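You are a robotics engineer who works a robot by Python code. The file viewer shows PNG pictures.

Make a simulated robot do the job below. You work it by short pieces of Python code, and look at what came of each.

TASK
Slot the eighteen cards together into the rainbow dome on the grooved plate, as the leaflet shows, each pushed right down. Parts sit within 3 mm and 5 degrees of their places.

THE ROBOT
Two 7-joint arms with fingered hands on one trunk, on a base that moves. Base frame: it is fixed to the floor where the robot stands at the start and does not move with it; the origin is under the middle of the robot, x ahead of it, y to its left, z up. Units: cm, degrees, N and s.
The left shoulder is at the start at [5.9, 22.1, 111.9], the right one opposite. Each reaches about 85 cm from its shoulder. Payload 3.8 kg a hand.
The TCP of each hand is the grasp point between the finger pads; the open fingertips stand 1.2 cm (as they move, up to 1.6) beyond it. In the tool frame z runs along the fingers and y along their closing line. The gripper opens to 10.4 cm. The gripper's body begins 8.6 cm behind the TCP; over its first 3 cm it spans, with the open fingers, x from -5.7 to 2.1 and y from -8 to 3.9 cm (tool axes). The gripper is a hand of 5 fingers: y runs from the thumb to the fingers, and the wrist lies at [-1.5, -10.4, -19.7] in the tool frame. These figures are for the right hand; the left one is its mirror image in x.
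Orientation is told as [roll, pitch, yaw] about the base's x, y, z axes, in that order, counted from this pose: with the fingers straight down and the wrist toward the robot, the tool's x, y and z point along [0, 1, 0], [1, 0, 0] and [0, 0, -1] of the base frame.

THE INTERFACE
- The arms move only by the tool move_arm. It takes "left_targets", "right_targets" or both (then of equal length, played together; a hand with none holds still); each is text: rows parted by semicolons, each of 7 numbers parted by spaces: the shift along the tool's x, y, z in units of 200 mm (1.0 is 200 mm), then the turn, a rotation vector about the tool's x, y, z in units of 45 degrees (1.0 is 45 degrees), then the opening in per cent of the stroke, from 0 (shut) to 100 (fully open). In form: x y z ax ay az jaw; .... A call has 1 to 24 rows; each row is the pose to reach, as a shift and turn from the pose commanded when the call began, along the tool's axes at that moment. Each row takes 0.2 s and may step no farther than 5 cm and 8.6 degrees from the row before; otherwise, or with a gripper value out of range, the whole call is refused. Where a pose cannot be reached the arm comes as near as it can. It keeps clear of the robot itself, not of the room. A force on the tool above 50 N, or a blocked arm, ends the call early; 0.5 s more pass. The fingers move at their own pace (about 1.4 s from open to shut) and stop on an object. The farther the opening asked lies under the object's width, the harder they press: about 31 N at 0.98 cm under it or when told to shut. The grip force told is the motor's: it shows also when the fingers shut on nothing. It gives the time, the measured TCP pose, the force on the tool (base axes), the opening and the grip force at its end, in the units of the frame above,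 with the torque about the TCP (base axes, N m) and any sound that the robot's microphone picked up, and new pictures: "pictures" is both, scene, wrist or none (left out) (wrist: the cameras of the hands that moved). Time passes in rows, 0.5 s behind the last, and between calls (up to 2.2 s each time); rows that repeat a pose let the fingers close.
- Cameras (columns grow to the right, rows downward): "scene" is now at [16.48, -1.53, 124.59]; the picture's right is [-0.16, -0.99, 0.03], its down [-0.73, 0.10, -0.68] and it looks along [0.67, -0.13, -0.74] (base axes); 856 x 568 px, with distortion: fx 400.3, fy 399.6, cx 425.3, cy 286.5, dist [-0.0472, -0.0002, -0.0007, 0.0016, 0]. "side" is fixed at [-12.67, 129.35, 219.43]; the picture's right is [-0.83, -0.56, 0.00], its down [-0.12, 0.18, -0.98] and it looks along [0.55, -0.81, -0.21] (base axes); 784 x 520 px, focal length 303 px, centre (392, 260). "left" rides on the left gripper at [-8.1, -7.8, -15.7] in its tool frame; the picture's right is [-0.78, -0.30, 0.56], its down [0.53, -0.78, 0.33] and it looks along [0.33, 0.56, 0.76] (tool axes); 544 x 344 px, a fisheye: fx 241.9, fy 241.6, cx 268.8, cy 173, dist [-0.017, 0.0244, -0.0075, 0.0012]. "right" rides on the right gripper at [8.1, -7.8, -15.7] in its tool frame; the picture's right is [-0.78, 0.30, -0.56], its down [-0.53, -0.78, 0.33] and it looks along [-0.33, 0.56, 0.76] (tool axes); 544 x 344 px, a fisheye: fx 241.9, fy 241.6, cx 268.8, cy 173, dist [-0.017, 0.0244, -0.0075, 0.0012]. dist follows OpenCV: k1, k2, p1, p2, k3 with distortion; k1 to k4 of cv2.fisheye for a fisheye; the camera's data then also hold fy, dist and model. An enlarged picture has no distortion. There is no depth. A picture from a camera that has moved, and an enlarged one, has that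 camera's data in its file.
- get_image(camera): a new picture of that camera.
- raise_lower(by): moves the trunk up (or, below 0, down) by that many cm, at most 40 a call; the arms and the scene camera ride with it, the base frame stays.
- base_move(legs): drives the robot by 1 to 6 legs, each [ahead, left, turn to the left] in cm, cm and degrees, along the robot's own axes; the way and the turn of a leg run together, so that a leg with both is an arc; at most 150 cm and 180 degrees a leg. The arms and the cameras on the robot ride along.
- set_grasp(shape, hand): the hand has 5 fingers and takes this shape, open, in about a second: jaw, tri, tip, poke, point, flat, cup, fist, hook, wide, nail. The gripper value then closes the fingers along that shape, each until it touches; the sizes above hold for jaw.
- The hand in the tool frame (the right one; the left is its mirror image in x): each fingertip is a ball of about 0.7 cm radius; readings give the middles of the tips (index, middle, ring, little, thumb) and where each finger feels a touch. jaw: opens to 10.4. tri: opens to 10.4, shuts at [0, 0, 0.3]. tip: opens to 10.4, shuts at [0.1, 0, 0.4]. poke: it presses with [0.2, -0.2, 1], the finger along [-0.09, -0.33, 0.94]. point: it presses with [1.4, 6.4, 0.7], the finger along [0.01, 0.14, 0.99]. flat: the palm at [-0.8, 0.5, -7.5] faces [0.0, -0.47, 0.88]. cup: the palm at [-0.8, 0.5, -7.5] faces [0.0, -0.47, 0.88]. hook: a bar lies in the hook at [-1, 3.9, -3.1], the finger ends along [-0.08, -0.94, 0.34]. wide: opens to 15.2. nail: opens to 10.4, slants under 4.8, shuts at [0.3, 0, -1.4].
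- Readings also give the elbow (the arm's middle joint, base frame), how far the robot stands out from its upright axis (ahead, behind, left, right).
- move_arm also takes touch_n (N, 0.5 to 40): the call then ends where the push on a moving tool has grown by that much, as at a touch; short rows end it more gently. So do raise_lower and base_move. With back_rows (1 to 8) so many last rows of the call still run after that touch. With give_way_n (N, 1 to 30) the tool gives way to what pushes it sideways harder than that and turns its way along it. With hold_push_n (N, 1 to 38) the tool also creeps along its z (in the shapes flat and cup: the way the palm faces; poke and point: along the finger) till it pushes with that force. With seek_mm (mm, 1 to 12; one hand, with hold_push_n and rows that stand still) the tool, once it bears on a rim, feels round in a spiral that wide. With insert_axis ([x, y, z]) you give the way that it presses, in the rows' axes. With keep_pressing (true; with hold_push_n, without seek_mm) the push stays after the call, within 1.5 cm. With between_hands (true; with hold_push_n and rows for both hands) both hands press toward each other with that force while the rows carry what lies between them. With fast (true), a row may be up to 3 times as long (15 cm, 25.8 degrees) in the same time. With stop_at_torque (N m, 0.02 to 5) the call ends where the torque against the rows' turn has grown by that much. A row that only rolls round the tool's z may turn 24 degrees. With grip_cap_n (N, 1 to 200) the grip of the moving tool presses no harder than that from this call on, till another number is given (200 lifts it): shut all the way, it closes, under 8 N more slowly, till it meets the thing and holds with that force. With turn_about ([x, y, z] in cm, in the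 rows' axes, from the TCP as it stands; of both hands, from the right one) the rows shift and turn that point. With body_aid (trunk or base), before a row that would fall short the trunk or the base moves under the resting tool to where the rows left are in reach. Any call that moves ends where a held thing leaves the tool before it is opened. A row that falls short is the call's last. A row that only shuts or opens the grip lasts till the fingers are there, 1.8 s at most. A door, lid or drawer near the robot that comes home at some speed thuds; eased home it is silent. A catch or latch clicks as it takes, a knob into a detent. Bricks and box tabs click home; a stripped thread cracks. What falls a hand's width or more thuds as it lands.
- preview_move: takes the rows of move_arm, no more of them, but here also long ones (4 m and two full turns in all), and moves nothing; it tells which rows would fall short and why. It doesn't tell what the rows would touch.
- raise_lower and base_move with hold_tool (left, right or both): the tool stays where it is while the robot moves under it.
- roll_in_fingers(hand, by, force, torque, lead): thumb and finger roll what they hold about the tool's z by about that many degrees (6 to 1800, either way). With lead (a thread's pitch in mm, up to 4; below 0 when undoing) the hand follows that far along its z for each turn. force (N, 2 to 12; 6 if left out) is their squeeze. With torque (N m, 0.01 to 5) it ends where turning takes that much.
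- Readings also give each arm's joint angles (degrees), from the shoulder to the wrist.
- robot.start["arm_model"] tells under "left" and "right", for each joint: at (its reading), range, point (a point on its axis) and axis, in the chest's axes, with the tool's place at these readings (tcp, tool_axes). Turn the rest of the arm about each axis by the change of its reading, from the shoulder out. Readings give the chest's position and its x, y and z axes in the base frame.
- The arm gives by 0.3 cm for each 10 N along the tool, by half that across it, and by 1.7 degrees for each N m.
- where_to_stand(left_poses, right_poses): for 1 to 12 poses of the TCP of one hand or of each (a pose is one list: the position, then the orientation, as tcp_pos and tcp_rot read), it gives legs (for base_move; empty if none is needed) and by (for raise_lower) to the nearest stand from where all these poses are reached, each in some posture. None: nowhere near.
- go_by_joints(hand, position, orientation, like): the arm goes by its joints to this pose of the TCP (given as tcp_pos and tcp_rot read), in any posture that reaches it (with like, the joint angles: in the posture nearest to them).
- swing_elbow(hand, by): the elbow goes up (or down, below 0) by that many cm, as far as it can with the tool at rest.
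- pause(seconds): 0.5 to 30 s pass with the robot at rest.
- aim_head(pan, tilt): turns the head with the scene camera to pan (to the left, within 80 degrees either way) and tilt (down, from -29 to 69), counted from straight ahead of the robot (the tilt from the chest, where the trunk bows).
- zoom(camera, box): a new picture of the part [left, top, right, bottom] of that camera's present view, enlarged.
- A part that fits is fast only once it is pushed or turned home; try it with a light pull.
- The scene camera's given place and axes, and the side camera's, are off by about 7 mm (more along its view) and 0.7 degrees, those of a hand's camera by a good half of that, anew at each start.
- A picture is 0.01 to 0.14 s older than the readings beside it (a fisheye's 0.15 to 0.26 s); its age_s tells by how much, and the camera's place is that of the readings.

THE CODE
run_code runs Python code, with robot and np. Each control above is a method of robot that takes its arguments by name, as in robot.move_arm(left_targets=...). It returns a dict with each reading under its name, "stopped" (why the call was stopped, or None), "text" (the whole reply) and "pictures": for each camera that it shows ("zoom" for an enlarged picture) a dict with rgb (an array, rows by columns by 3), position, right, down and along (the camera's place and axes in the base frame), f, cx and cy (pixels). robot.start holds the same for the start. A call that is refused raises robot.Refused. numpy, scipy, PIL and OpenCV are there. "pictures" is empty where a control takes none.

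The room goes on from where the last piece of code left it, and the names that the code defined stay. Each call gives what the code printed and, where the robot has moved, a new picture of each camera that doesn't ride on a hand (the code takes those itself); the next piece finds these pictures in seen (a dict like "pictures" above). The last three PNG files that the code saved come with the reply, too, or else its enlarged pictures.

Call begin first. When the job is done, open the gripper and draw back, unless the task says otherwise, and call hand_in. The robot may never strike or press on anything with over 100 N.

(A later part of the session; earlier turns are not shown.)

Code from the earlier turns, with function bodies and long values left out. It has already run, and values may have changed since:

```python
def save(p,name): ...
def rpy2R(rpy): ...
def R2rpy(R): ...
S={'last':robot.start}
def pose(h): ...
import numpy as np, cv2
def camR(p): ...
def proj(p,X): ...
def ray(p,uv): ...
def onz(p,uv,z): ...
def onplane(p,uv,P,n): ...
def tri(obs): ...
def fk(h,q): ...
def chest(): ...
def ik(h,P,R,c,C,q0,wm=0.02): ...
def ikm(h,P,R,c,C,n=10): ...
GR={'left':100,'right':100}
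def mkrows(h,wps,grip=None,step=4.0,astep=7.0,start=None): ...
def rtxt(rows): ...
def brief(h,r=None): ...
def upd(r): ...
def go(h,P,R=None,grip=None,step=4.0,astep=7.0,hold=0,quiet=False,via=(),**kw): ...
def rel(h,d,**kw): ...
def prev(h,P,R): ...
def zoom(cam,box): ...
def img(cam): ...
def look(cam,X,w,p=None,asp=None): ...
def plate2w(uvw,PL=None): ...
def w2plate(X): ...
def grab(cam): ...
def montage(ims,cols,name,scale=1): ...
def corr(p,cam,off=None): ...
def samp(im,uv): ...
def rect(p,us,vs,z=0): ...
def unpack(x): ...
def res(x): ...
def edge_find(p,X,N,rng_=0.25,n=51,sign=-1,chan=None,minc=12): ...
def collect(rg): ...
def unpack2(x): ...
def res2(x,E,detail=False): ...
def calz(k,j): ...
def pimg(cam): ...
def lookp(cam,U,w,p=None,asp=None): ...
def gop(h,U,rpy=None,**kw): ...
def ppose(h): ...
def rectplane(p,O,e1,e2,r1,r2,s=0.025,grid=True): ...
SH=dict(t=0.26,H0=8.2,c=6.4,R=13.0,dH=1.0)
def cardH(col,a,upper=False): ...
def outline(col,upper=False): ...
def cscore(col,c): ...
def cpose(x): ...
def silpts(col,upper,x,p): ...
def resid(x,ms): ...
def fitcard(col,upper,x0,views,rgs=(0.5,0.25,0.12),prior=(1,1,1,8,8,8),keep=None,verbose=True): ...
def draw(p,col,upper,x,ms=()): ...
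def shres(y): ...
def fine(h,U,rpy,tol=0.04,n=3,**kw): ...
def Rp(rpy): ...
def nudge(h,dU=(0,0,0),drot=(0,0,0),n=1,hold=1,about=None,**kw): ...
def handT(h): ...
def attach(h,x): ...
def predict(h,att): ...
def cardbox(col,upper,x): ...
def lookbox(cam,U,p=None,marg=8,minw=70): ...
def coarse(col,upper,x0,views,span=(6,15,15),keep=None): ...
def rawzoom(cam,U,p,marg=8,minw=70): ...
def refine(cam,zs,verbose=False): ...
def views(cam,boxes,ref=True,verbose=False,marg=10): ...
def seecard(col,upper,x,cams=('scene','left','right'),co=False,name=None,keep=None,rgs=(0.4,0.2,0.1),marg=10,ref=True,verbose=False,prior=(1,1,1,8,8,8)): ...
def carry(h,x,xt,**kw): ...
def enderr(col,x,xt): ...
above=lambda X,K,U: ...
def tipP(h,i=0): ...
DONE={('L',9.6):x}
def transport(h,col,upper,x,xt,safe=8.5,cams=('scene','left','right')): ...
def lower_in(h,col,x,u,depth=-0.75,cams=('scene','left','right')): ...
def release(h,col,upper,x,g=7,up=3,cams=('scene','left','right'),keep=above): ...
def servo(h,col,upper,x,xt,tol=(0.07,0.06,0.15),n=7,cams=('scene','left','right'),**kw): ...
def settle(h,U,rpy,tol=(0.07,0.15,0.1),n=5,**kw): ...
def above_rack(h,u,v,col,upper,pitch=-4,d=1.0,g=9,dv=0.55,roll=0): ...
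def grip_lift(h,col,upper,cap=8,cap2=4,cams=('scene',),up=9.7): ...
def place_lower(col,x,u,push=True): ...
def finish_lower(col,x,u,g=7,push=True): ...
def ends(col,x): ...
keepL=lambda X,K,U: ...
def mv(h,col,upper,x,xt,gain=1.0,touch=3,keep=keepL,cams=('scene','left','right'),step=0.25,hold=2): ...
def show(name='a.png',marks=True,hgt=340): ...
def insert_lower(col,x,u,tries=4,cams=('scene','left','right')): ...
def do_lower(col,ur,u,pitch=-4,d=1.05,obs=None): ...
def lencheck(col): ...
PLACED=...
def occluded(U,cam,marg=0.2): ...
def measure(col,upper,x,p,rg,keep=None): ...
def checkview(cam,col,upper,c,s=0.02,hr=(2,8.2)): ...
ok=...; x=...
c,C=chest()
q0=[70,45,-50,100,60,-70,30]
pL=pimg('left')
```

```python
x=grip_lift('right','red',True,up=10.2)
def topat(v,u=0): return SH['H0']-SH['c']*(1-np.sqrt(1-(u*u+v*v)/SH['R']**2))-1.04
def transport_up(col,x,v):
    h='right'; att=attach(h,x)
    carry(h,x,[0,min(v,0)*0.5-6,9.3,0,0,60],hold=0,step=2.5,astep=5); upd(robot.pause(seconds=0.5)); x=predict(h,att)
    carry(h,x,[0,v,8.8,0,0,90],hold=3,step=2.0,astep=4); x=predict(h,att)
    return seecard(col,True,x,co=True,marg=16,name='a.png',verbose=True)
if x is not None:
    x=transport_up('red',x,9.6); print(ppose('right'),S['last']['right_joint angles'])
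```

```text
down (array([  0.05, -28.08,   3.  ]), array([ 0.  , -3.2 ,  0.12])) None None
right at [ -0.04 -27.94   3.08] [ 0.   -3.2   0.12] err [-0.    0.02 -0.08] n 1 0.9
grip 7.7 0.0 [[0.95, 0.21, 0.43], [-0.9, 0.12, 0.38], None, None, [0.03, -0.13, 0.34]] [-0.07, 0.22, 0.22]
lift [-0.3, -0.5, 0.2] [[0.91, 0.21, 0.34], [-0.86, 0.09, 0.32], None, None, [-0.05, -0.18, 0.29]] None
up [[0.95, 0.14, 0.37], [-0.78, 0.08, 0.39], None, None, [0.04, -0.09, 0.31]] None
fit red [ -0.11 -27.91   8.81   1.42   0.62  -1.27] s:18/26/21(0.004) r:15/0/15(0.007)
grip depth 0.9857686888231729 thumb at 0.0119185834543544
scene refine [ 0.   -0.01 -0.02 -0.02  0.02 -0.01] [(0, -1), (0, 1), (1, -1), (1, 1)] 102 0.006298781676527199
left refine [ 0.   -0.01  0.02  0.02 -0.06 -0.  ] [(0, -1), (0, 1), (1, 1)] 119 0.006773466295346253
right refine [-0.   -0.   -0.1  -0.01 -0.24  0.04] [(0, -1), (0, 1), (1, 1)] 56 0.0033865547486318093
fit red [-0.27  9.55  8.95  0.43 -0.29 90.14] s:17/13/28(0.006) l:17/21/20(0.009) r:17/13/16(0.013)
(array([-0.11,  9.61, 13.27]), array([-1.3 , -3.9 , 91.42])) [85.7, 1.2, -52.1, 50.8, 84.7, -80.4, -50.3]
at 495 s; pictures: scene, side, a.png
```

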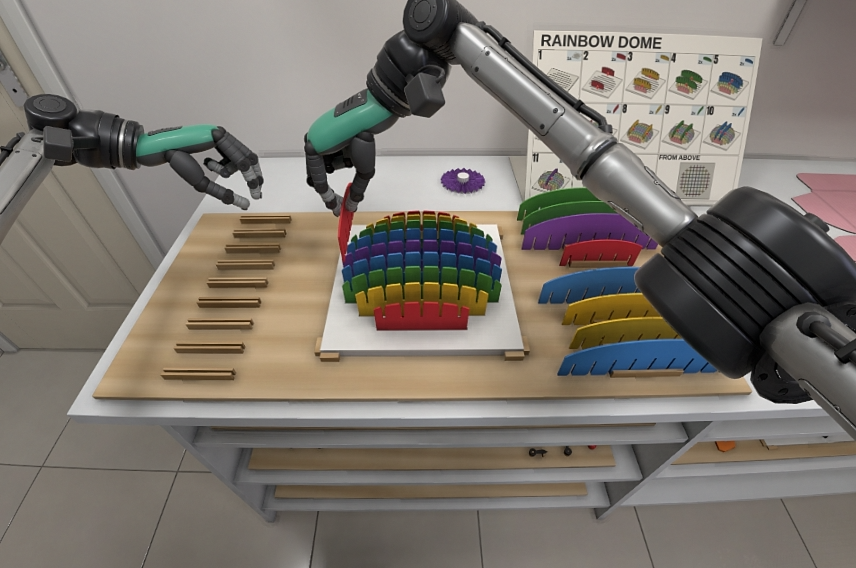

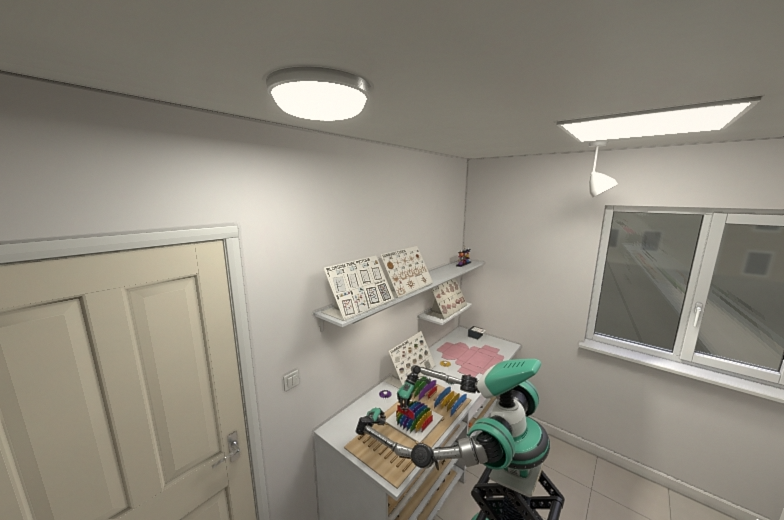

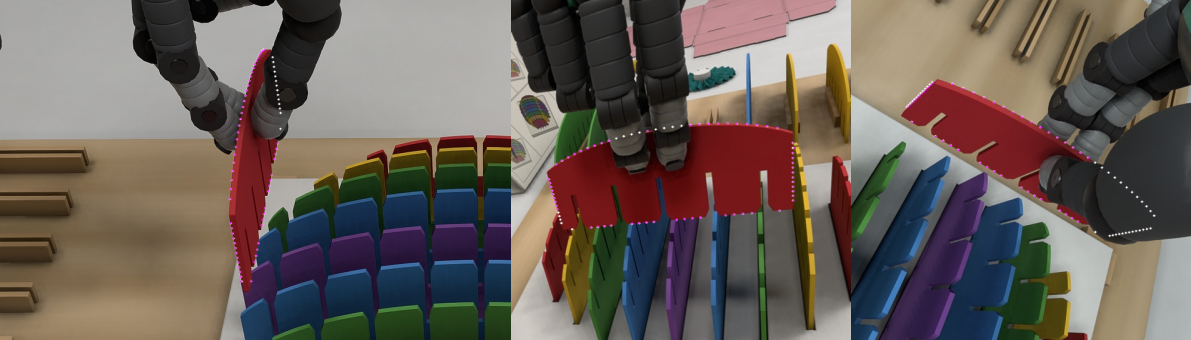

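```python
def align_up(col,x,v,w,tol=(0.09,0.08),n=8,cams=('scene','left','right'),wtol=0.3):
    xt=np.array([0,v,w,0,0,90.])
    for i in range(n):
        e=enderr(col,x,xt)
        if np.abs(e[:,0]).max()<tol[0] and abs(e[0,1])<tol[1] and abs(x[2]-w)<wtol and abs(x[3])<0.7 and abs(x[4])<1.3: return x,True
        x=mv('right',col,True,x,xt,gain=0.65 if np.abs(e[:,:2]).max()<0.2 else 0.9,step=0.6,cams=cams,keep=None)
    return x,False
def sink(col,x,v,w,cams=('scene','left','right'),touch=3):
    xt=x.copy(); xt[2]=w; xt[0]*=0.5; xt[1]=(xt[1]+v)/2
    x=mv('right',col,True,x,xt,step=0.2,cams=cams,keep=None,touch=touch); r=S['last']
    print(' sink to',w,enderr(col,x,[0,v,w,0,0,90]).ravel(),'F',r['right_contact_force'],r.get('right_touch')); show()
    return x
top=topat(9.6); print(top)
x,ok=align_up('red',x,9.6,top+0.5); print(ok)
if ok: x=sink('red',x,9.6,top-1.6)
```

```text
5.244612778262346
fit red [ 0.16  9.5   5.63 -3.39 -0.57 88.88] s:15/14/28(0.002) l:18/13/15(0.007) r:17/13/16(0.005)
fit red [-0.06  9.73  5.77 -0.13  0.29 90.4 ] s:17/13/28(0.007) l:18/13/17(0.011) r:0/13/0(0.092)
fit red [-0.06  9.6   5.86  0.56  0.86 89.96] s:17/13/28(0.005) l:18/13/17(0.009) r:17/13/16(0.013)
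True
fit red [-0.24  9.55  3.79  4.47  2.12 91.33] s:3/13/28(0.003) l:15/21/17(0.010) r:11/13/16(0.004)
 sink to 3.644612778262346 [ 0.07  0.26 -0.31 -0.18  0.22  0.61] F [-0.3, -0.3, -0.1] [[0.86, 0.04, 0.36], [-0.88, 0.1, 0.34], None, None, [-0.21, -0.24, 0.35]]
at 503 s; pictures: scene, side, a.png
```

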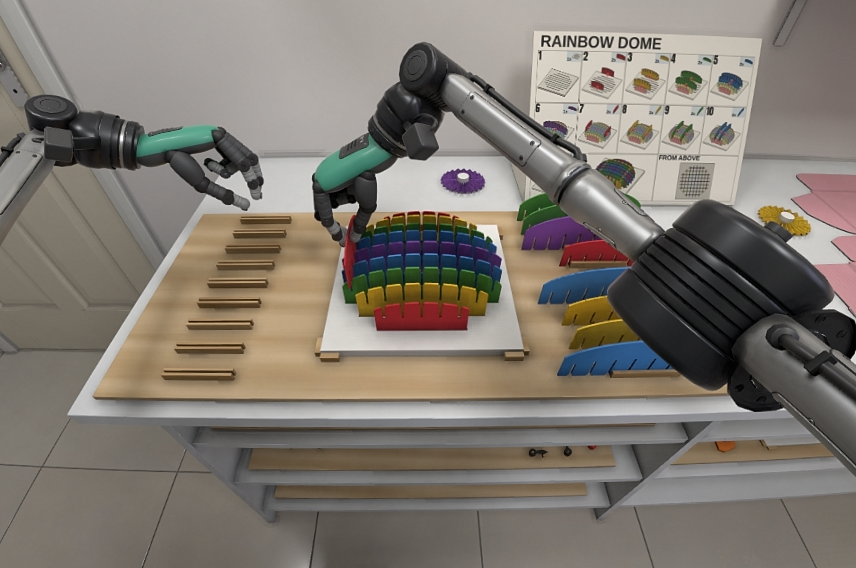

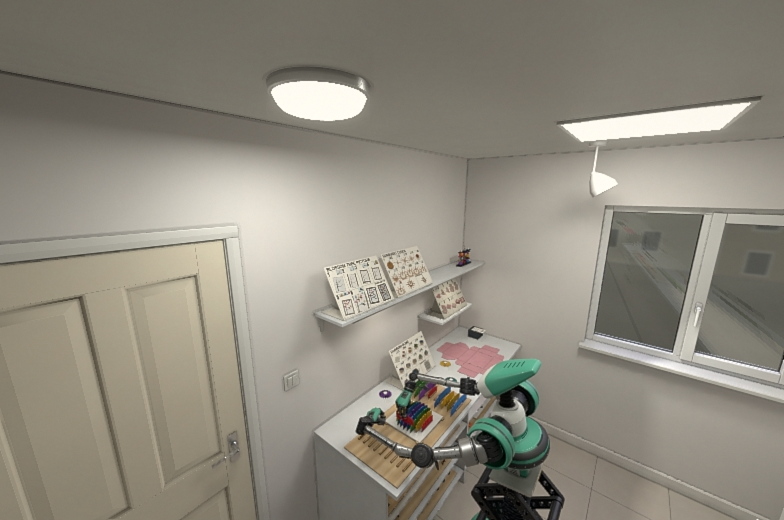

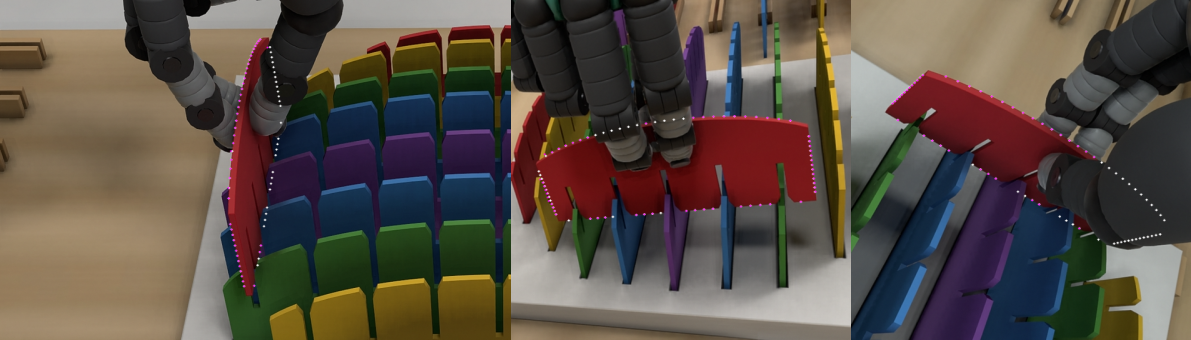

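```python
x,ok=align_up('red',x,9.6,4.3,n=6); print(ok); show()
print(ppose('right'),S['last']['right_fingertips'])
```

```text
fit red [ 0.11  9.59  4.2  -2.73 -0.72 90.25] s:5/17/28(0.002) l:18/18/17(0.011) r:14/13/15(0.005)
fit red [ 0.02  9.57  4.26 -0.36 -1.33 90.06] s:5/15/28(0.004) l:18/19/16(0.006) r:14/13/15(0.004)
fit red [ 0.05  9.59  4.2   0.28  0.93 89.93] s:5/14/28(0.004) l:18/19/17(0.005) r:15/13/15(0.008)
True
(array([0.05, 9.7 , 8.65]), array([ 0.6 , -3.8 , 90.92])) [[0.81, 0.49, 0.46], [-0.91, 0.54, 0.37], [-2.47, -0.58, -6.16], [-3.59, -0.7, -6.84], [0.05, -0.59, 0.24]]
at 506 s; pictures: scene, side, a.png
```

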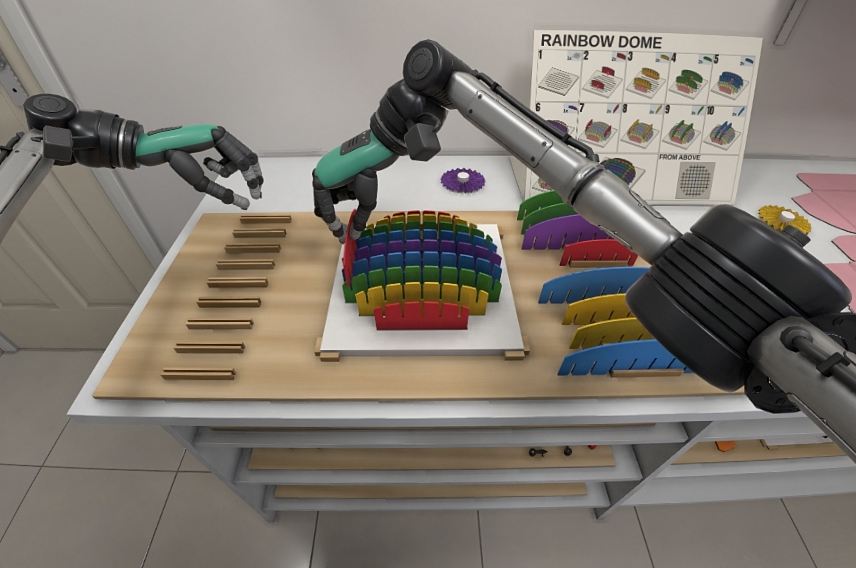

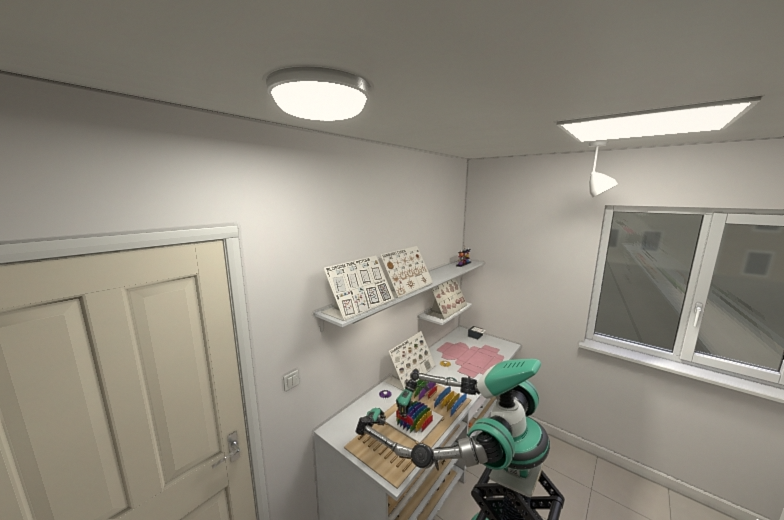

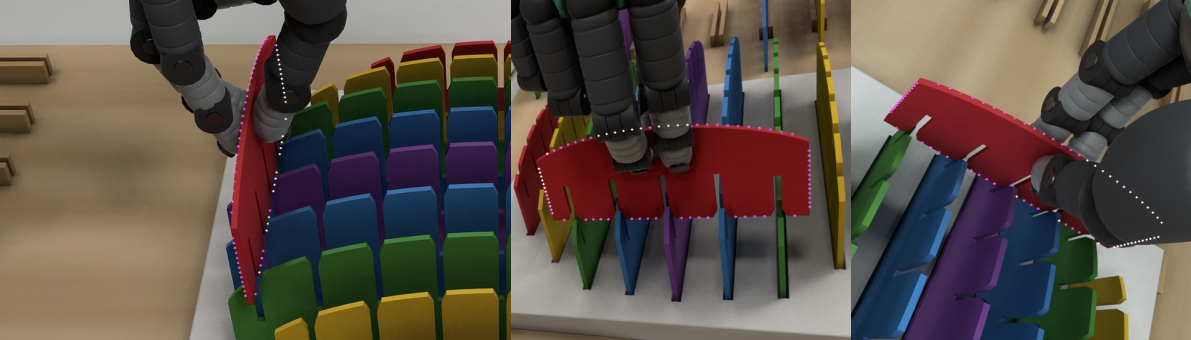

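```python
x=sink('red',x,9.6,3.1)
x,ok=align_up('red',x,9.6,3.0,n=4,tol=(0.1,0.1)); print(ok)
if ok: x=sink('red',x,9.6,1.9)
```

```text
fit red [ 0.15  9.58  3.29 -0.47  1.23 91.17] s:1/16/28(0.007) l:18/23/17(0.006) r:11/13/16(0.005)
 sink to 3.1 [ 0.11 -0.15  0.24 -0.14 -0.15  0.14] F [0.5, -0.4, -0.4] [[0.76, 0.11, 0.35], [-0.97, 0.08, 0.34], None, None, [-0.01, -0.07, 0.32]]
fit red [ 0.05  9.6   2.91 -0.09 -0.22 91.38] s:1/17/28(0.006) l:17/24/18(0.007) r:0/5/0(0.064)
fit red [-0.02  9.56  3.04  0.34  0.33 90.84] s:1/15/28(0.006) l:17/24/18(0.006) r:7/13/16(0.009)
fit red [-0.04  9.59  3.12 -0.28  0.26 90.4 ] s:1/16/28(0.007) l:17/24/18(0.004) r:7/13/16(0.007)
True
  touch stop [0.3, 0.2, 1.4]
fit red [ 0.12  9.56  2.47 -1.07  1.48 90.07] s:1/16/28(0.003) l:18/25/19(0.006) r:6/13/16(0.003)
 sink to 1.9 [-0.03 -0.12  0.68 -0.05 -0.12  0.46] F [0.3, 0.2, 1.4] [[0.84, 0.08, 0.37], [-0.88, 0.15, 0.3], None, None, [-0.01, -0.3, 0.4]]
at 513 s; pictures: scene, side, a.png
```

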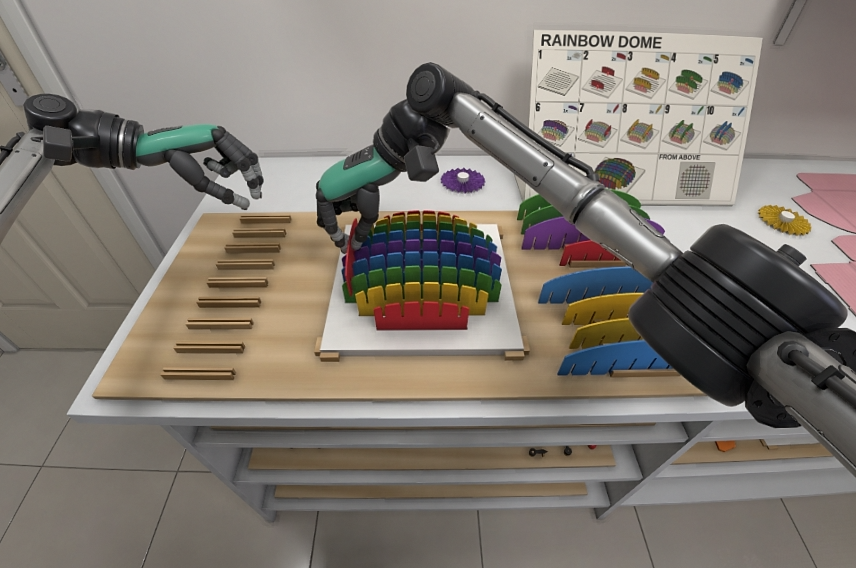

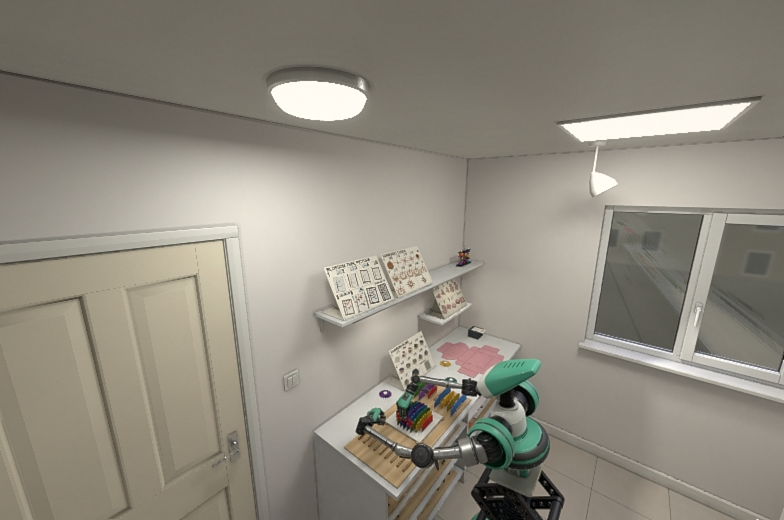

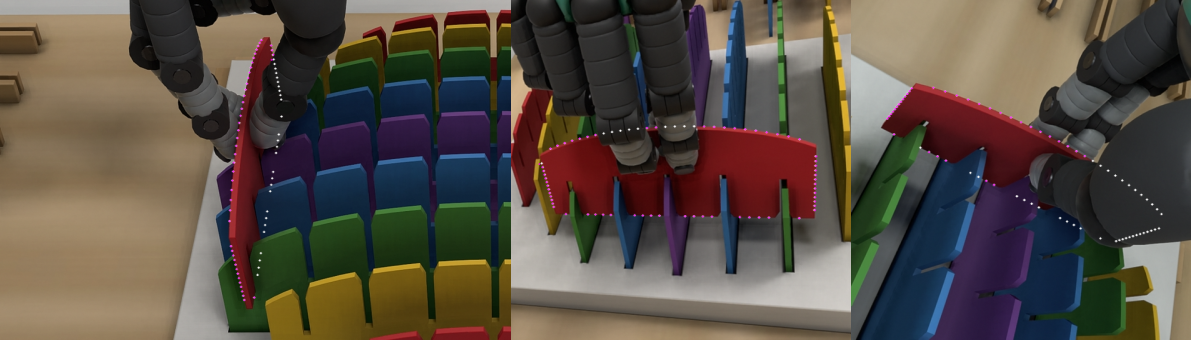

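```python
x=mv('right','red',True,x,[-0.03,9.6,2.2,0,x[4],90],step=0.1,keep=None); brief('right')
GR['right']=7; r=nudge('right',hold=4); print('open',r['right_finger_gap'],r.get('right_touch'),r['right_mean force'])
r=nudge('right',(0,0,3),n=4,hold=1)
def findup(col,v,cams=('scene','left','right'),ws=np.arange(0,4.1,0.4)):
    V=[]
    B=np.r_[cardbox(col,True,np.array([0,v,0,0,0,90.])),cardbox(col,True,np.array([0,v,2.5,0,0,90.]))]
    for c in cams: V+=views(c,[B])
    best=None
    for w in ws:
        x0=np.array([0,v,w,0,0,90.]); xx,ms=fitcard(col,True,x0,V,rgs=(0.3,0.12),keep=keepL,prior=(.3,.2,1,4,2,.5),verbose=False) 
        n=sum((np.abs(r)<0.04).sum() for r in resid(xx,ms)) if ms else 0
        if best is None or n>best[0]: best=(n,xx)
    xx,ms=fitcard(col,True,best[1],V,rgs=(0.12,),keep=keepL,prior=(.3,.2,1,4,2,.5)); S.update(V=V,ms=ms,x=xx,cu=(col,True)); show(); return xx
x=findup('red',9.6)
```

```text
touch stop [0.3, 0.0, 2.0]
fit red [ 0.05  9.6   2.46 -1.41  1.49 90.04] s:1/16/28(0.005) l:17/25/19(0.004) r:6/13/16(0.009)
right t 513.9 pos [68.21, -2.64, 89.33] rot [1.3, -4.7, 84.0] F [0.3, 0.0, 2.0] M [0.02, -0.02, -0.03] gap 0.0 gf 3.9 stop: stopped in row 4 (right hand): the force on the tool changed by as much as was asked; the commanded pose now lies on the row's line, as far along as the tool got
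open 0.52 [None, None, None, None, [0.05, -1.15, 1.04]] [0.15, 0.86, 1.72]
fit red [-0.01  9.58  0.04 -0.21 -0.33 90.07] s:0/13/25(0.005) l:0/26/28(0.005) r:0/0/17(0.015)
at 517 s; pictures: scene, side, a.png
```

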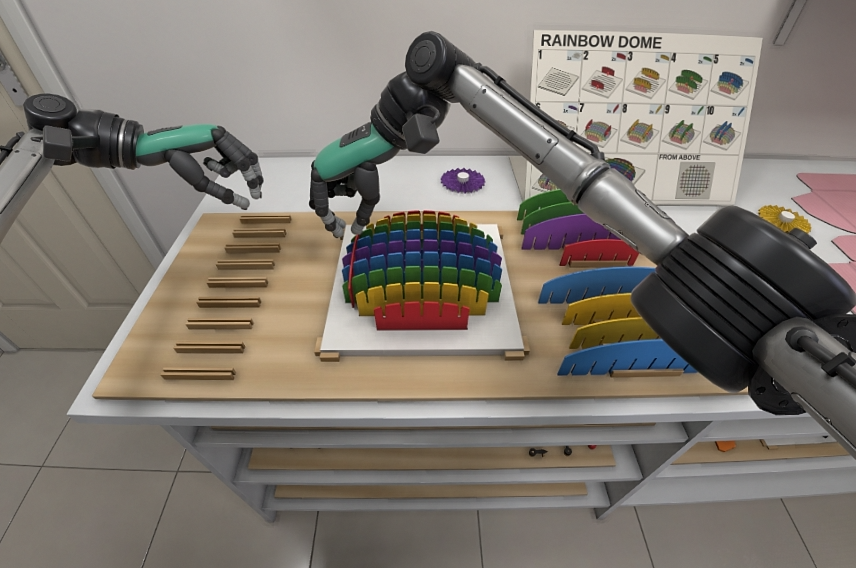

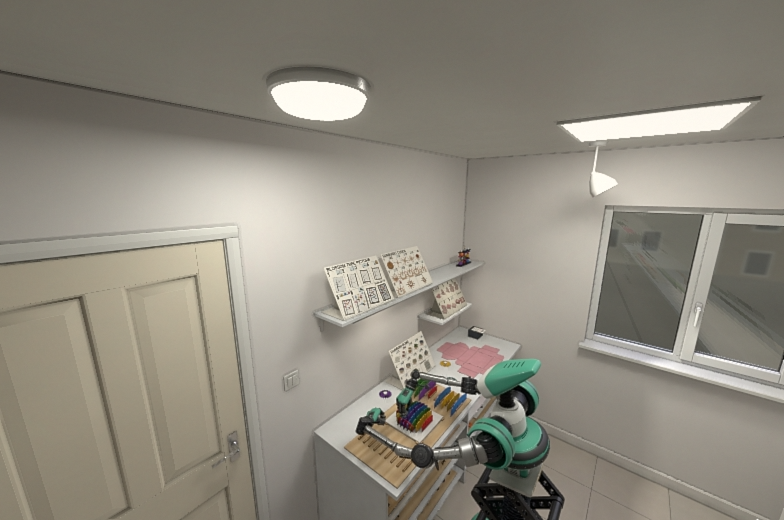

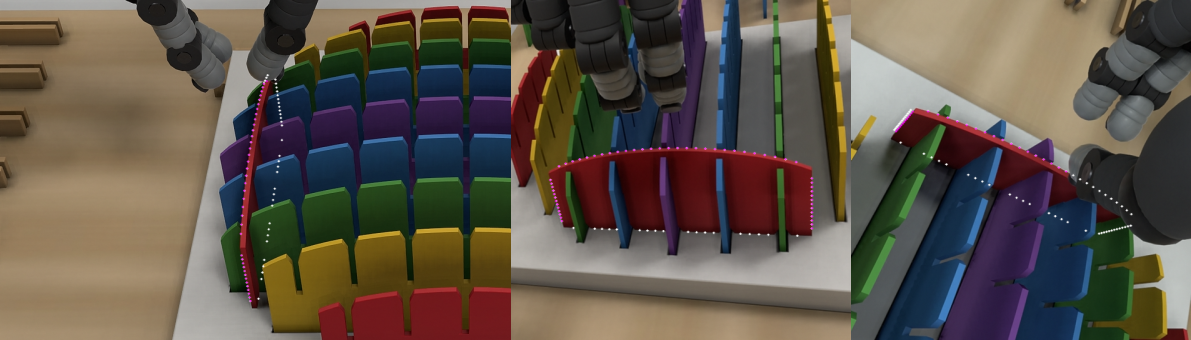

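```python
PLACED.append(('red',True,9.6)); DONE['U',9.6]=x
def insert_upper(col,x,v,wrel=2.5,cams=('scene','left','right')):
    top=topat(v); x,ok=align_up(col,x,v,top+0.5,cams=cams)
    if not ok: show(); return x,False
    for k in range(9):
        w=max(wrel,x[2]-(1.4 if k==0 else 1.1))
        if w-wrel<0.35: w=wrel
        x=sink(col,x,v,w,cams=cams); e=enderr(col,x,[0,v,w,0,0,90])
        if x[2]<wrel+0.3 and np.abs(e[:,0]).max()<0.15 and abs(x[0])<0.2 and abs(x[3])<2: return x,True
        good=np.abs(e[:,0]).max()<0.12 and abs(x[0])<0.11 and abs(x[3])<0.9 and abs(x[4])<1.6
        if not good:
            x,ok=align_up(col,x,v,x[2]+(0.3 if abs(x[3])>2 or S['last']['stopped'] else 0),n=5,tol=(0.11,0.1),cams=cams,wtol=0.5)
            if not ok: show(); return x,False
    return x,False
def finish_upper(col,v,g=7):
    GR['right']=g; r=nudge('right',hold=4); print('open',r['right_finger_gap'],r.get('right_touch'),r['right_mean force'])
    r=nudge('right',(0,0,3.5),n=4,hold=1)
    x=findup(col,v); e=enderr(col,x,[0,v,0.02,0,0,90]); print(e.ravel()); ok=bool(np.abs(e).max()<0.17)
    if ok and (col,True,v) not in PLACED: PLACED.append((col,True,v)); DONE['U',v]=x
    return x,ok
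def leave_dome():
    P=handT('right')[0]; gop('right',[P[0],P[1],13],hold=0,quiet=True,step=3); gop('right',[0,-16,13.5],[0,-4,45],hold=0,quiet=True,step=3,astep=6)
def do_upper(col,ur,v,pitch=-4,d=1.0,wrel=2.5):
    if ppose('right')[1][2]>60: leave_dome()
    above_rack('right',ur,-27.98,col,True,pitch=pitch,d=d,dv=0,g=10)
    x=grip_lift('right',col,True,up=10.2)
    if x is None: return None,False
    x=transport_up(col,x,v)
    x,ok=insert_upper(col,x,v,wrel=wrel)
    if ok: x,ok=finish_upper(col,v)
    return x,ok
x,ok=do_upper('red',3.98,-9.6,pitch=-15,d=0.9,wrel=2.5); print(ok)
```

```text
right at [  3.89 -27.95   5.43] [  0.1  -15.     0.02] err [ 0.01  0.03 -0.01] n 0 1.05
down (array([  4.  , -28.03,   2.93]), array([  0.1 , -15.  ,   0.02])) None None
right at [  3.83 -27.92   3.29] [  0.1  -15.     0.02] err [-0.04  0.06  0.05] n 2 1.05
grip 8.0 0.02 [[0.92, 0.13, 0.43], [-0.88, 0.04, 0.31], None, None, [0.07, -0.2, 0.42]] [-0.01, -0.01, 0.11]
lift [-0.5, 0.3, 0.6] [[0.91, -0.01, 0.3], [-0.89, 0.07, 0.25], None, None, [0.02, -0.17, 0.22]] None
up [[0.91, -0.02, 0.45], [-0.92, 0.09, 0.32], None, None, [0.0, -0.23, 0.27]] None
fit red [  4.68 -27.95   8.71   0.73  -9.75   3.94] s:18/26/17(0.006) r:16/0/16(0.007)
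grip depth 0.8248844375013125 thumb at 0.24029135779156818
scene refine [-0.01 -0.   -0.02 -0.02 -0.01 -0.01] [(0, -1), (0, 1), (1, -1), (1, 1)] 100 0.007110264764312646
left refine [-0.06  0.02 -0.01 -0.02 -0.01 -0.  ] [(0, -1), (0, 1), (1, -1), (1, 1)] 129 0.008264598664304443
right refine [-0.    0.16 -0.05  0.11 -0.15  0.01] [(0, -1), (0, 1), (1, -1), (1, 1)] 85 0.0041835710054982655
fit red [-0.54 -9.86  8.85  1.43 -0.63 89.84] s:17/13/24(0.006) l:18/26/21(0.012) r:17/13/16(0.010)
fit red [ 0.05 -9.52  5.89 -0.02 -0.25 89.71] s:15/13/28(0.008) l:18/23/20(0.008) r:17/13/16(0.007)
fit red [ 0.11 -9.66  5.76 -0.04  0.41 90.33] s:14/13/28(0.003) l:18/26/20(0.008) r:17/13/16(0.007)
fit red [-0.06 -9.56  5.7  -0.04 -0.16 89.81] s:14/13/28(0.004) l:17/26/20(0.009) r:17/13/16(0.005)
fit red [ 0.03 -9.77  4.33  0.13 -0.26 89.84] s:8/13/27(0.007) l:11/26/20(0.015) r:17/13/16(0.007)
 sink to 4.30220157346537 [-0.19 -0.03  0.01 -0.15 -0.03  0.04] F [-0.5, 0.6, -0.3] [[0.86, 0.09, 0.45], [-0.84, 0.15, 0.28], None, None, [0.08, -0.19, 0.3]]
fit red [-0.06 -9.61  4.28  0.04  0.19 89.85] s:5/13/27(0.003) l:11/26/20(0.007) r:15/13/16(0.004)
fit red [ 0.11 -9.54  3.26 -0.98  0.28 89.33] s:1/13/28(0.003) l:9/22/20(0.005) r:13/12/16(0.004)
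 sink to 3.1765915807826492 [-0.01 -0.11  0.19  0.13 -0.11 -0.02] F [-0.3, 0.0, 0.1] [[0.93, -0.03, 0.41], [-0.86, 0.1, 0.3], None, None, [0.02, -0.24, 0.24]]
fit red [ 0.03 -9.59  3.17 -1.05 -0.59 90.26] s:1/13/27(0.004) l:9/22/20(0.014) r:10/13/17(0.007)
fit red [-0.02 -9.55  3.26  0.55 -0.79 89.57] s:1/13/27(0.005) l:9/22/20(0.014) r:5/13/16(0.021)
fit red [ 0.05 -9.42  2.54  0.71 -1.88 89.29] s:1/13/26(0.003) l:9/19/20(0.006) r:11/13/15(0.004)
 sink to 2.5 [ 0.11 -0.05 -0.03  0.25 -0.05  0.11] F [-0.8, -0.4, -0.2] [[0.93, 0.04, 0.35], [-0.93, 0.14, 0.26], None, None, [0.1, -0.17, 0.27]]
fit red [-0.06 -9.63  2.53  0.31  0.1  90.03] s:1/13/28(0.007) l:8/19/19(0.013) r:11/13/15(0.006)
fit red [-0.06 -9.61  2.49  0.24 -0.06 90.  ] s:1/13/28(0.002) l:7/18/20(0.005) r:10/13/15(0.002)
 sink to 2.5 [-0.01  0.06 -0.03 -0.01  0.06  0.02] F [-0.1, 0.6, -1.5] [[0.93, -0.05, 0.34], [-0.83, 0.15, 0.3], None, None, [0.12, -0.2, 0.26]]
open 0.44 None [-0.05, -0.07, 0.05]
fit red [-0.02 -9.62  0.04 -0.05  0.14 90.19] s:0/13/27(0.003) l:0/13/19(0.009) r:0/17/18(0.006)
[ 0.    0.02  0.02 -0.04  0.02  0.01]
True
at 558 s; pictures: scene, side, a.png
```

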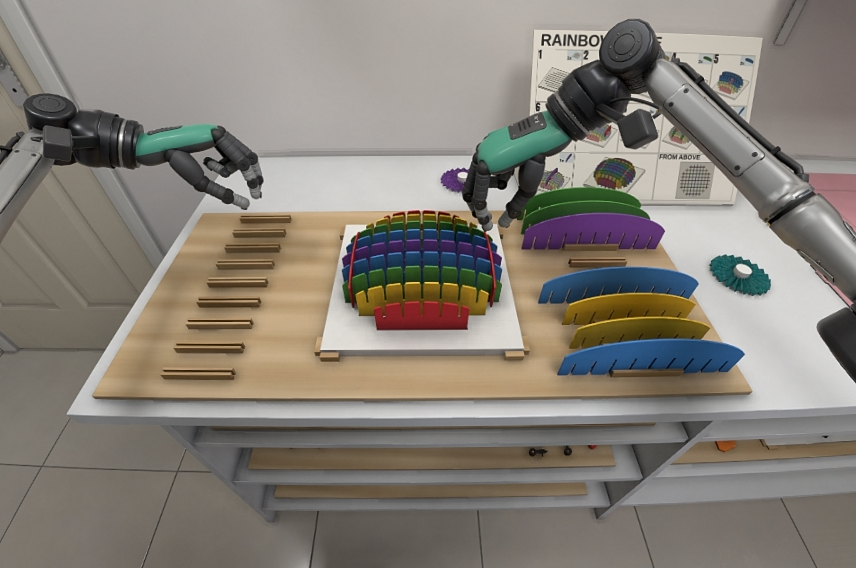

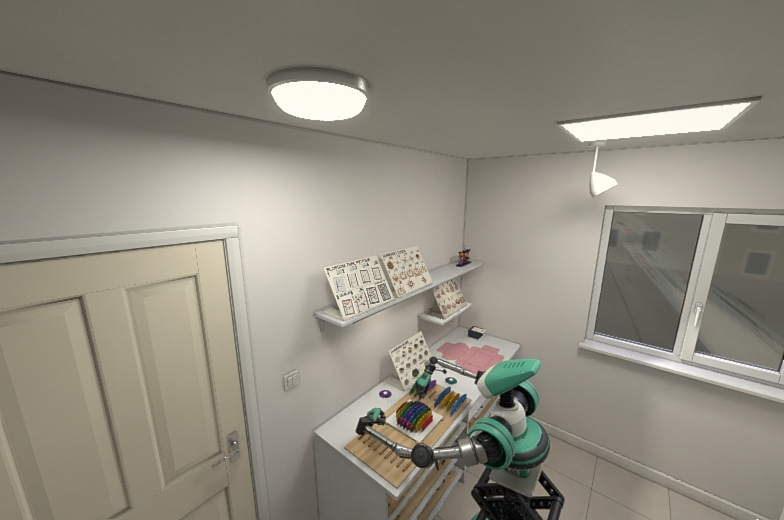

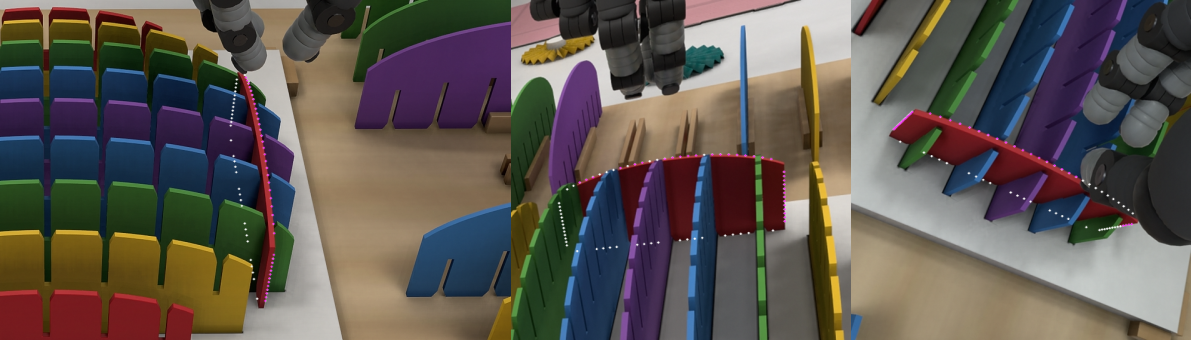

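```python
x,ok=do_upper('yellow',-11.99,7.2,pitch=-4,d=1.0,wrel=2.3); print(ok)
```

```text
right at [-12.02 -28.03   6.32] [-0.2  -3.9  -0.18] err [ 0.01 -0.05 -0.12] n 3 0.67
down (array([-12.01, -27.96,   4.26]), array([-0.2 , -3.9 , -0.18])) None None
right at [-12.01 -27.96   4.26] [-0.2  -3.9  -0.18] err [0.02 0.02 0.12] n 0 0.67
grip 7.9 0.0 [[0.71, 0.23, 0.41], [-0.89, 0.21, 0.36], None, None, [0.02, -0.02, 0.32]] [-0.08, -0.03, -0.03]
lift [0.9, -0.7, 0.4] [[0.94, 0.1, 0.32], [-0.97, 0.07, 0.2], None, None, [0.03, -0.11, 0.29]] None
up [[0.87, 0.09, 0.32], [-0.89, 0.1, 0.44], None, None, [-0.03, -0.13, 0.37]] None
fit yellow [-12.43 -27.86   9.09   0.32  -0.73   1.1 ] s:10/26/32(0.007) r:15/13/15(0.007) r:16/0/22(0.008)
grip depth 1.2064679894977104 thumb at -0.016197396020559852
scene refine [-0.    0.02 -0.03  0.   -0.01 -0.  ] [(0, -1), (0, 1), (1, -1), (1, 1)] 107 0.006465764480289238
left refine [-0.06  0.03 -0.02 -0.   -0.03  0.03] [(0, -1), (0, 1), (1, 1)] 120 0.008656920902473608
right refine [ 0.    0.    0.06  0.01 -0.   -0.01] [(0, -1), (0, 1), (1, 1)] 34 0.004252323484584153
fit yellow [ 0.22  7.71  8.62 -1.47 -0.63 90.82] s:23/13/42(0.020) l:24/26/28(0.015) r:16/13/14(0.014) r:24/13/22(0.012)
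fit yellow [ 0.23  7.27  6.56 -2.05  0.34 89.54] s:18/13/42(0.004) l:25/26/30(0.006) r:13/13/13(0.004) r:22/13/22(0.005)
fit yellow [-0.19  7.2   6.83  2.87 -0.55 92.6 ] s:23/15/42(0.015) l:22/26/29(0.009) r:11/13/11(0.026) r:22/13/22(0.016)
fit yellow [-0.11  7.16  6.78  0.22 -0.22 89.58] s:18/13/41(0.015) l:23/26/29(0.011) r:11/13/11(0.015) r:22/13/15(0.040)
fit yellow [-0.01  7.15  6.74 -0.34 -0.07 90.31] s:19/14/40(0.015) l:23/26/29(0.011) r:12/13/12(0.010) r:22/0/22(0.024)
fit yellow [ 0.02  7.17  6.73  0.12  0.02 89.75] s:19/13/42(0.006) l:23/25/29(0.012) r:11/13/11(0.006) r:22/13/22(0.006)
fit yellow [ 0.06  7.22  5.3   0.14  0.03 89.75] s:12/11/42(0.004) l:24/26/31(0.009) r:10/13/11(0.005) r:20/13/22(0.004)
 sink to 5.327764446280165 [-0.02 -0.06 -0.05  0.06 -0.06 -0.  ] F [1.0, 0.1, -0.4] [[0.78, 0.09, 0.39], [-0.91, 0.18, 0.37], None, None, [-0.03, -0.12, 0.24]]
fit yellow [-0.1   7.16  4.21 -0.03 -0.22 89.69] s:4/7/42(0.009) l:20/26/23(0.007) r:4/13/11(0.011) r:13/13/22(0.008)
 sink to 4.202519359851285 [-0.08  0.1   0.02  0.01  0.1   0.01] F [-0.1, 0.1, 0.8] [[0.91, 0.11, 0.35], [-0.91, 0.24, 0.37], None, None, [0.05, -0.07, 0.31]]
fit yellow [-0.    7.28  3.19 -0.01  0.12 89.59] s:0/4/42(0.002) l:7/25/24(0.005) r:2/12/12(0.006) r:11/13/23(0.010)
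 sink to 3.1141259886841115 [0.01 0.   0.08 0.14 0.   0.07] F [0.9, 0.9, -0.5] [[0.85, 0.13, 0.45], [-0.91, 0.22, 0.35], None, None, [0.18, -0.08, 0.24]]
fit yellow [ 0.03  7.15  3.21  0.02  0.34 89.96] s:0/4/42(0.012) l:7/25/22(0.011) r:2/12/12(0.010) r:11/13/23(0.016)
fit yellow [ 0.03  7.18  2.23 -0.17  0.59 89.52] s:0/2/39(0.013) l:4/25/25(0.005) r:1/0/13(0.019) r:9/13/22(0.007)
 sink to 2.3 [-0.1  -0.03 -0.04  0.05 -0.03 -0.09] F [0.0, 0.0, -0.6] [[0.91, 0.19, 0.37], [-0.91, 0.11, 0.38], None, None, [0.13, -0.09, 0.38]]
open 0.55 [None, None, None, None, [0.05, -1.46, 1.29]] [0.11, 0.19, 0.45]
fit yellow [-0.    7.14  0.04 -0.03  0.26 89.83] s:0/5/29(0.004) l:0/26/33(0.004) r:0/13/25(0.005)
[-0.09  0.    0.03 -0.04  0.    0.02]
True
at 599 s; pictures: scene, side, a.png
```

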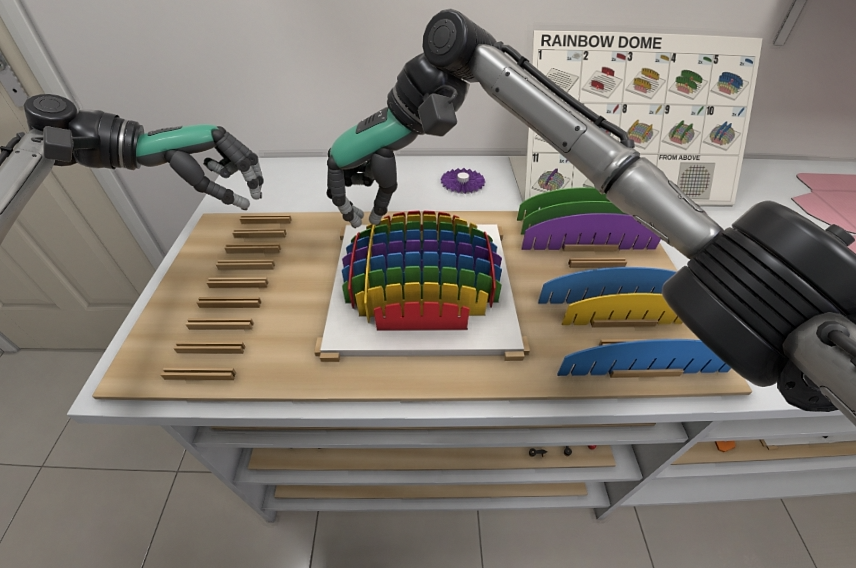

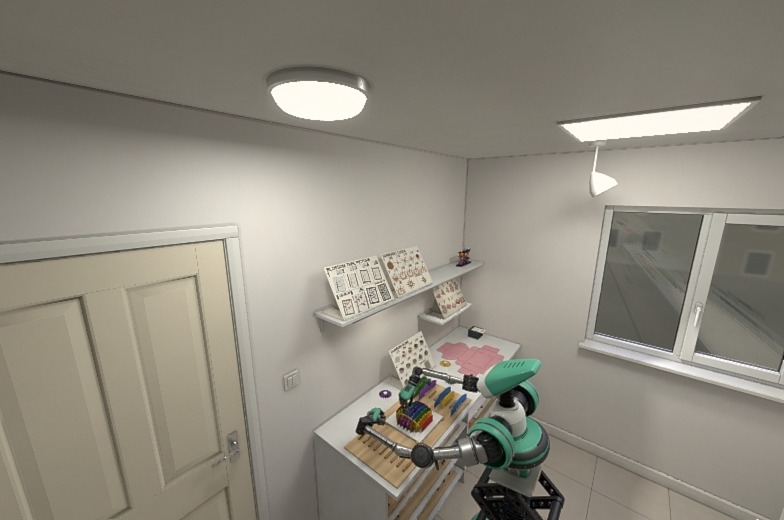

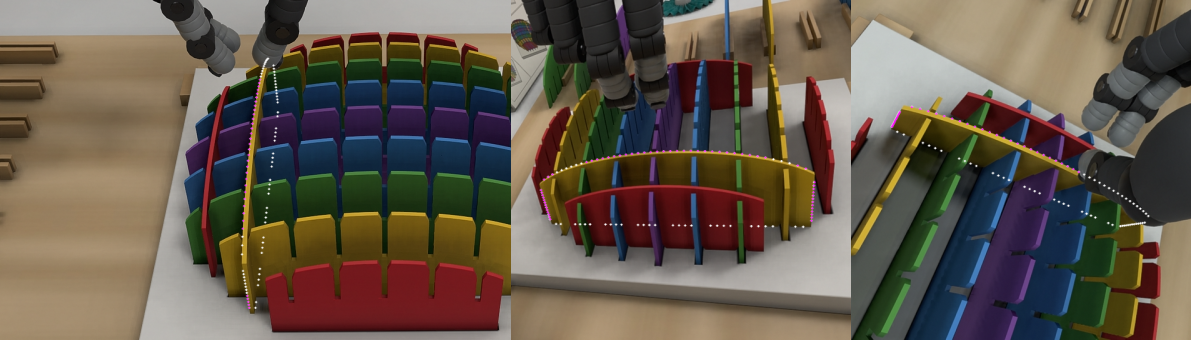

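```python
def leave_dome():
    P=handT('right')[0]; gop('right',[P[0],P[1],13],hold=0,quiet=True,step=3); gop('right',[0,-16,13.5],[0,-4,45],hold=0,quiet=True,step=3,astep=6,grip=20)
x,ok=do_upper('yellow',-8.0,-7.2,pitch=-11,d=1.0,wrel=2.3); print(ok)
```

```text
right at [ -8.02 -28.     6.4 ] [ -0.2  -11.    -0.08] err [ 0.06 -0.02 -0.03] n 2 1.01
down (array([ -8.13, -27.9 ,   4.06]), array([ -0.2 , -11.  ,  -0.08])) None None
right at [ -8.13 -27.9    4.06] [ -0.2  -11.    -0.08] err [-0.05  0.08 -0.07] n 0 1.01
grip 7.7 0.08 [[0.86, 0.09, 0.3], [-0.91, 0.09, 0.26], None, None, [-0.07, -0.11, 0.36]] [-0.06, -0.01, 0.26]
lift [-0.2, -0.6, 0.2] [[0.78, 0.19, 0.32], [-0.9, 0.1, 0.37], None, None, [0.03, -0.07, 0.23]] None
up [[0.86, 0.11, 0.34], [-0.91, 0.13, 0.36], None, None, [0.1, -0.06, 0.44]] None
fit yellow [ -7.8  -27.9    9.03  -0.39  -5.28  -2.21] s:28/25/31(0.007) r:18/13/12(0.005) r:26/0/17(0.008)
grip depth 1.3550348446622262 thumb at 0.01148128149580693
scene refine [-0.01 -0.   -0.02 -0.02 -0.    0.  ] [(0, -1), (0, 1), (1, -1), (1, 1)] 108 0.006310223537047577
left refine [-0.07  0.03 -0.01 -0.01 -0.01 -0.01] [(0, -1), (0, 1), (1, 1)] 120 0.008653510097478723
right refine [-0.14 -0.04  0.15  0.01 -0.01 -0.02] [(0, -1), (0, 1), (1, -1), (1, 1)] 91 0.0021696789746634693
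fit yellow [-0.   -6.97  8.57 -0.15 -1.37 89.21] s:19/13/41(0.006) l:27/26/18(0.016) r:16/13/18(0.006) r:23/13/22(0.004)
fit yellow [-0.02 -7.36  6.82 -0.2   0.24 90.13] s:19/13/39(0.004) l:27/25/26(0.017) r:13/13/15(0.002) r:22/13/22(0.003)
fit yellow [-0.   -7.22  6.69 -0.32  0.29 90.09] s:18/13/39(0.011) l:19/24/29(0.025) r:13/13/15(0.006) r:22/13/22(0.006)
fit yellow [-0.01 -7.1   5.26 -0.24 -0.28 90.15] s:11/10/39(0.002) l:22/23/32(0.019) r:11/13/16(0.005) r:21/13/22(0.005)
 sink to 5.2926210269223795 [ 0.13  0.01  0.    0.08  0.01 -0.07] F [-0.7, -0.2, 0.4] [[0.88, 0.09, 0.35], [-0.91, 0.08, 0.42], None, None, [0.04, -0.12, 0.54]]
fit yellow [-0.06 -7.26  5.21  0.27  0.03 90.08] s:9/10/41(0.004) l:23/23/32(0.016) r:10/13/15(0.003) r:20/13/22(0.004)
fit yellow [ 0.08 -7.23  4.09  0.59  0.19 90.38] s:4/6/39(0.014) l:16/23/31(0.015) r:9/13/14(0.003) r:19/13/22(0.006)
 sink to 4.105179063955388 [ 0.03 -0.08 -0.1  -0.09 -0.08  0.08] F [0.6, -0.2, -0.8] [[0.85, 0.16, 0.37], [-0.86, 0.06, 0.33], None, None, [-0.14, -0.09, 0.35]]
fit yellow [ 0.04 -7.14  2.99  0.56  0.71 91.77] s:0/2/35(0.003) l:13/21/29(0.011) r:5/13/15(0.004) r:16/13/22(0.003)
 sink to 2.9938675838875137 [ 0.32 -0.03 -0.09 -0.21 -0.04  0.08] F [0.1, -0.6, -0.2] [[0.89, 0.06, 0.4], [-0.89, 0.09, 0.41], None, None, [-0.04, -0.12, 0.41]]
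fit yellow [ 0.04 -7.15  2.94 -0.21 -0.8  90.07] s:0/1/39(0.005) l:13/22/29(0.013) r:5/13/15(0.004) r:15/13/23(0.004)
fit yellow [-0.02 -7.14  2.38 -0.24 -1.25 90.07] s:0/0/37(0.003) l:12/19/26(0.013) r:3/11/15(0.006) r:12/13/22(0.003)
 sink to 2.3 [0.07 0.02 0.11 0.05 0.02 0.04] F [0.2, 0.3, -0.2] [[0.8, 0.08, 0.46], [-0.97, 0.11, 0.36], None, None, [0.01, -0.14, 0.37]]
open 0.51 None [-0.08, 0.09, 0.07]
fit yellow [ 0.05 -7.15  0.02  0.48 -0.46 89.76] s:2/0/28(0.007) l:3/4/27(0.017) r:9/16/9(0.036)
[ 0.02 -0.05 -0.07  0.09 -0.05  0.07]
True
at 637 s; pictures: scene, side, a.png
```

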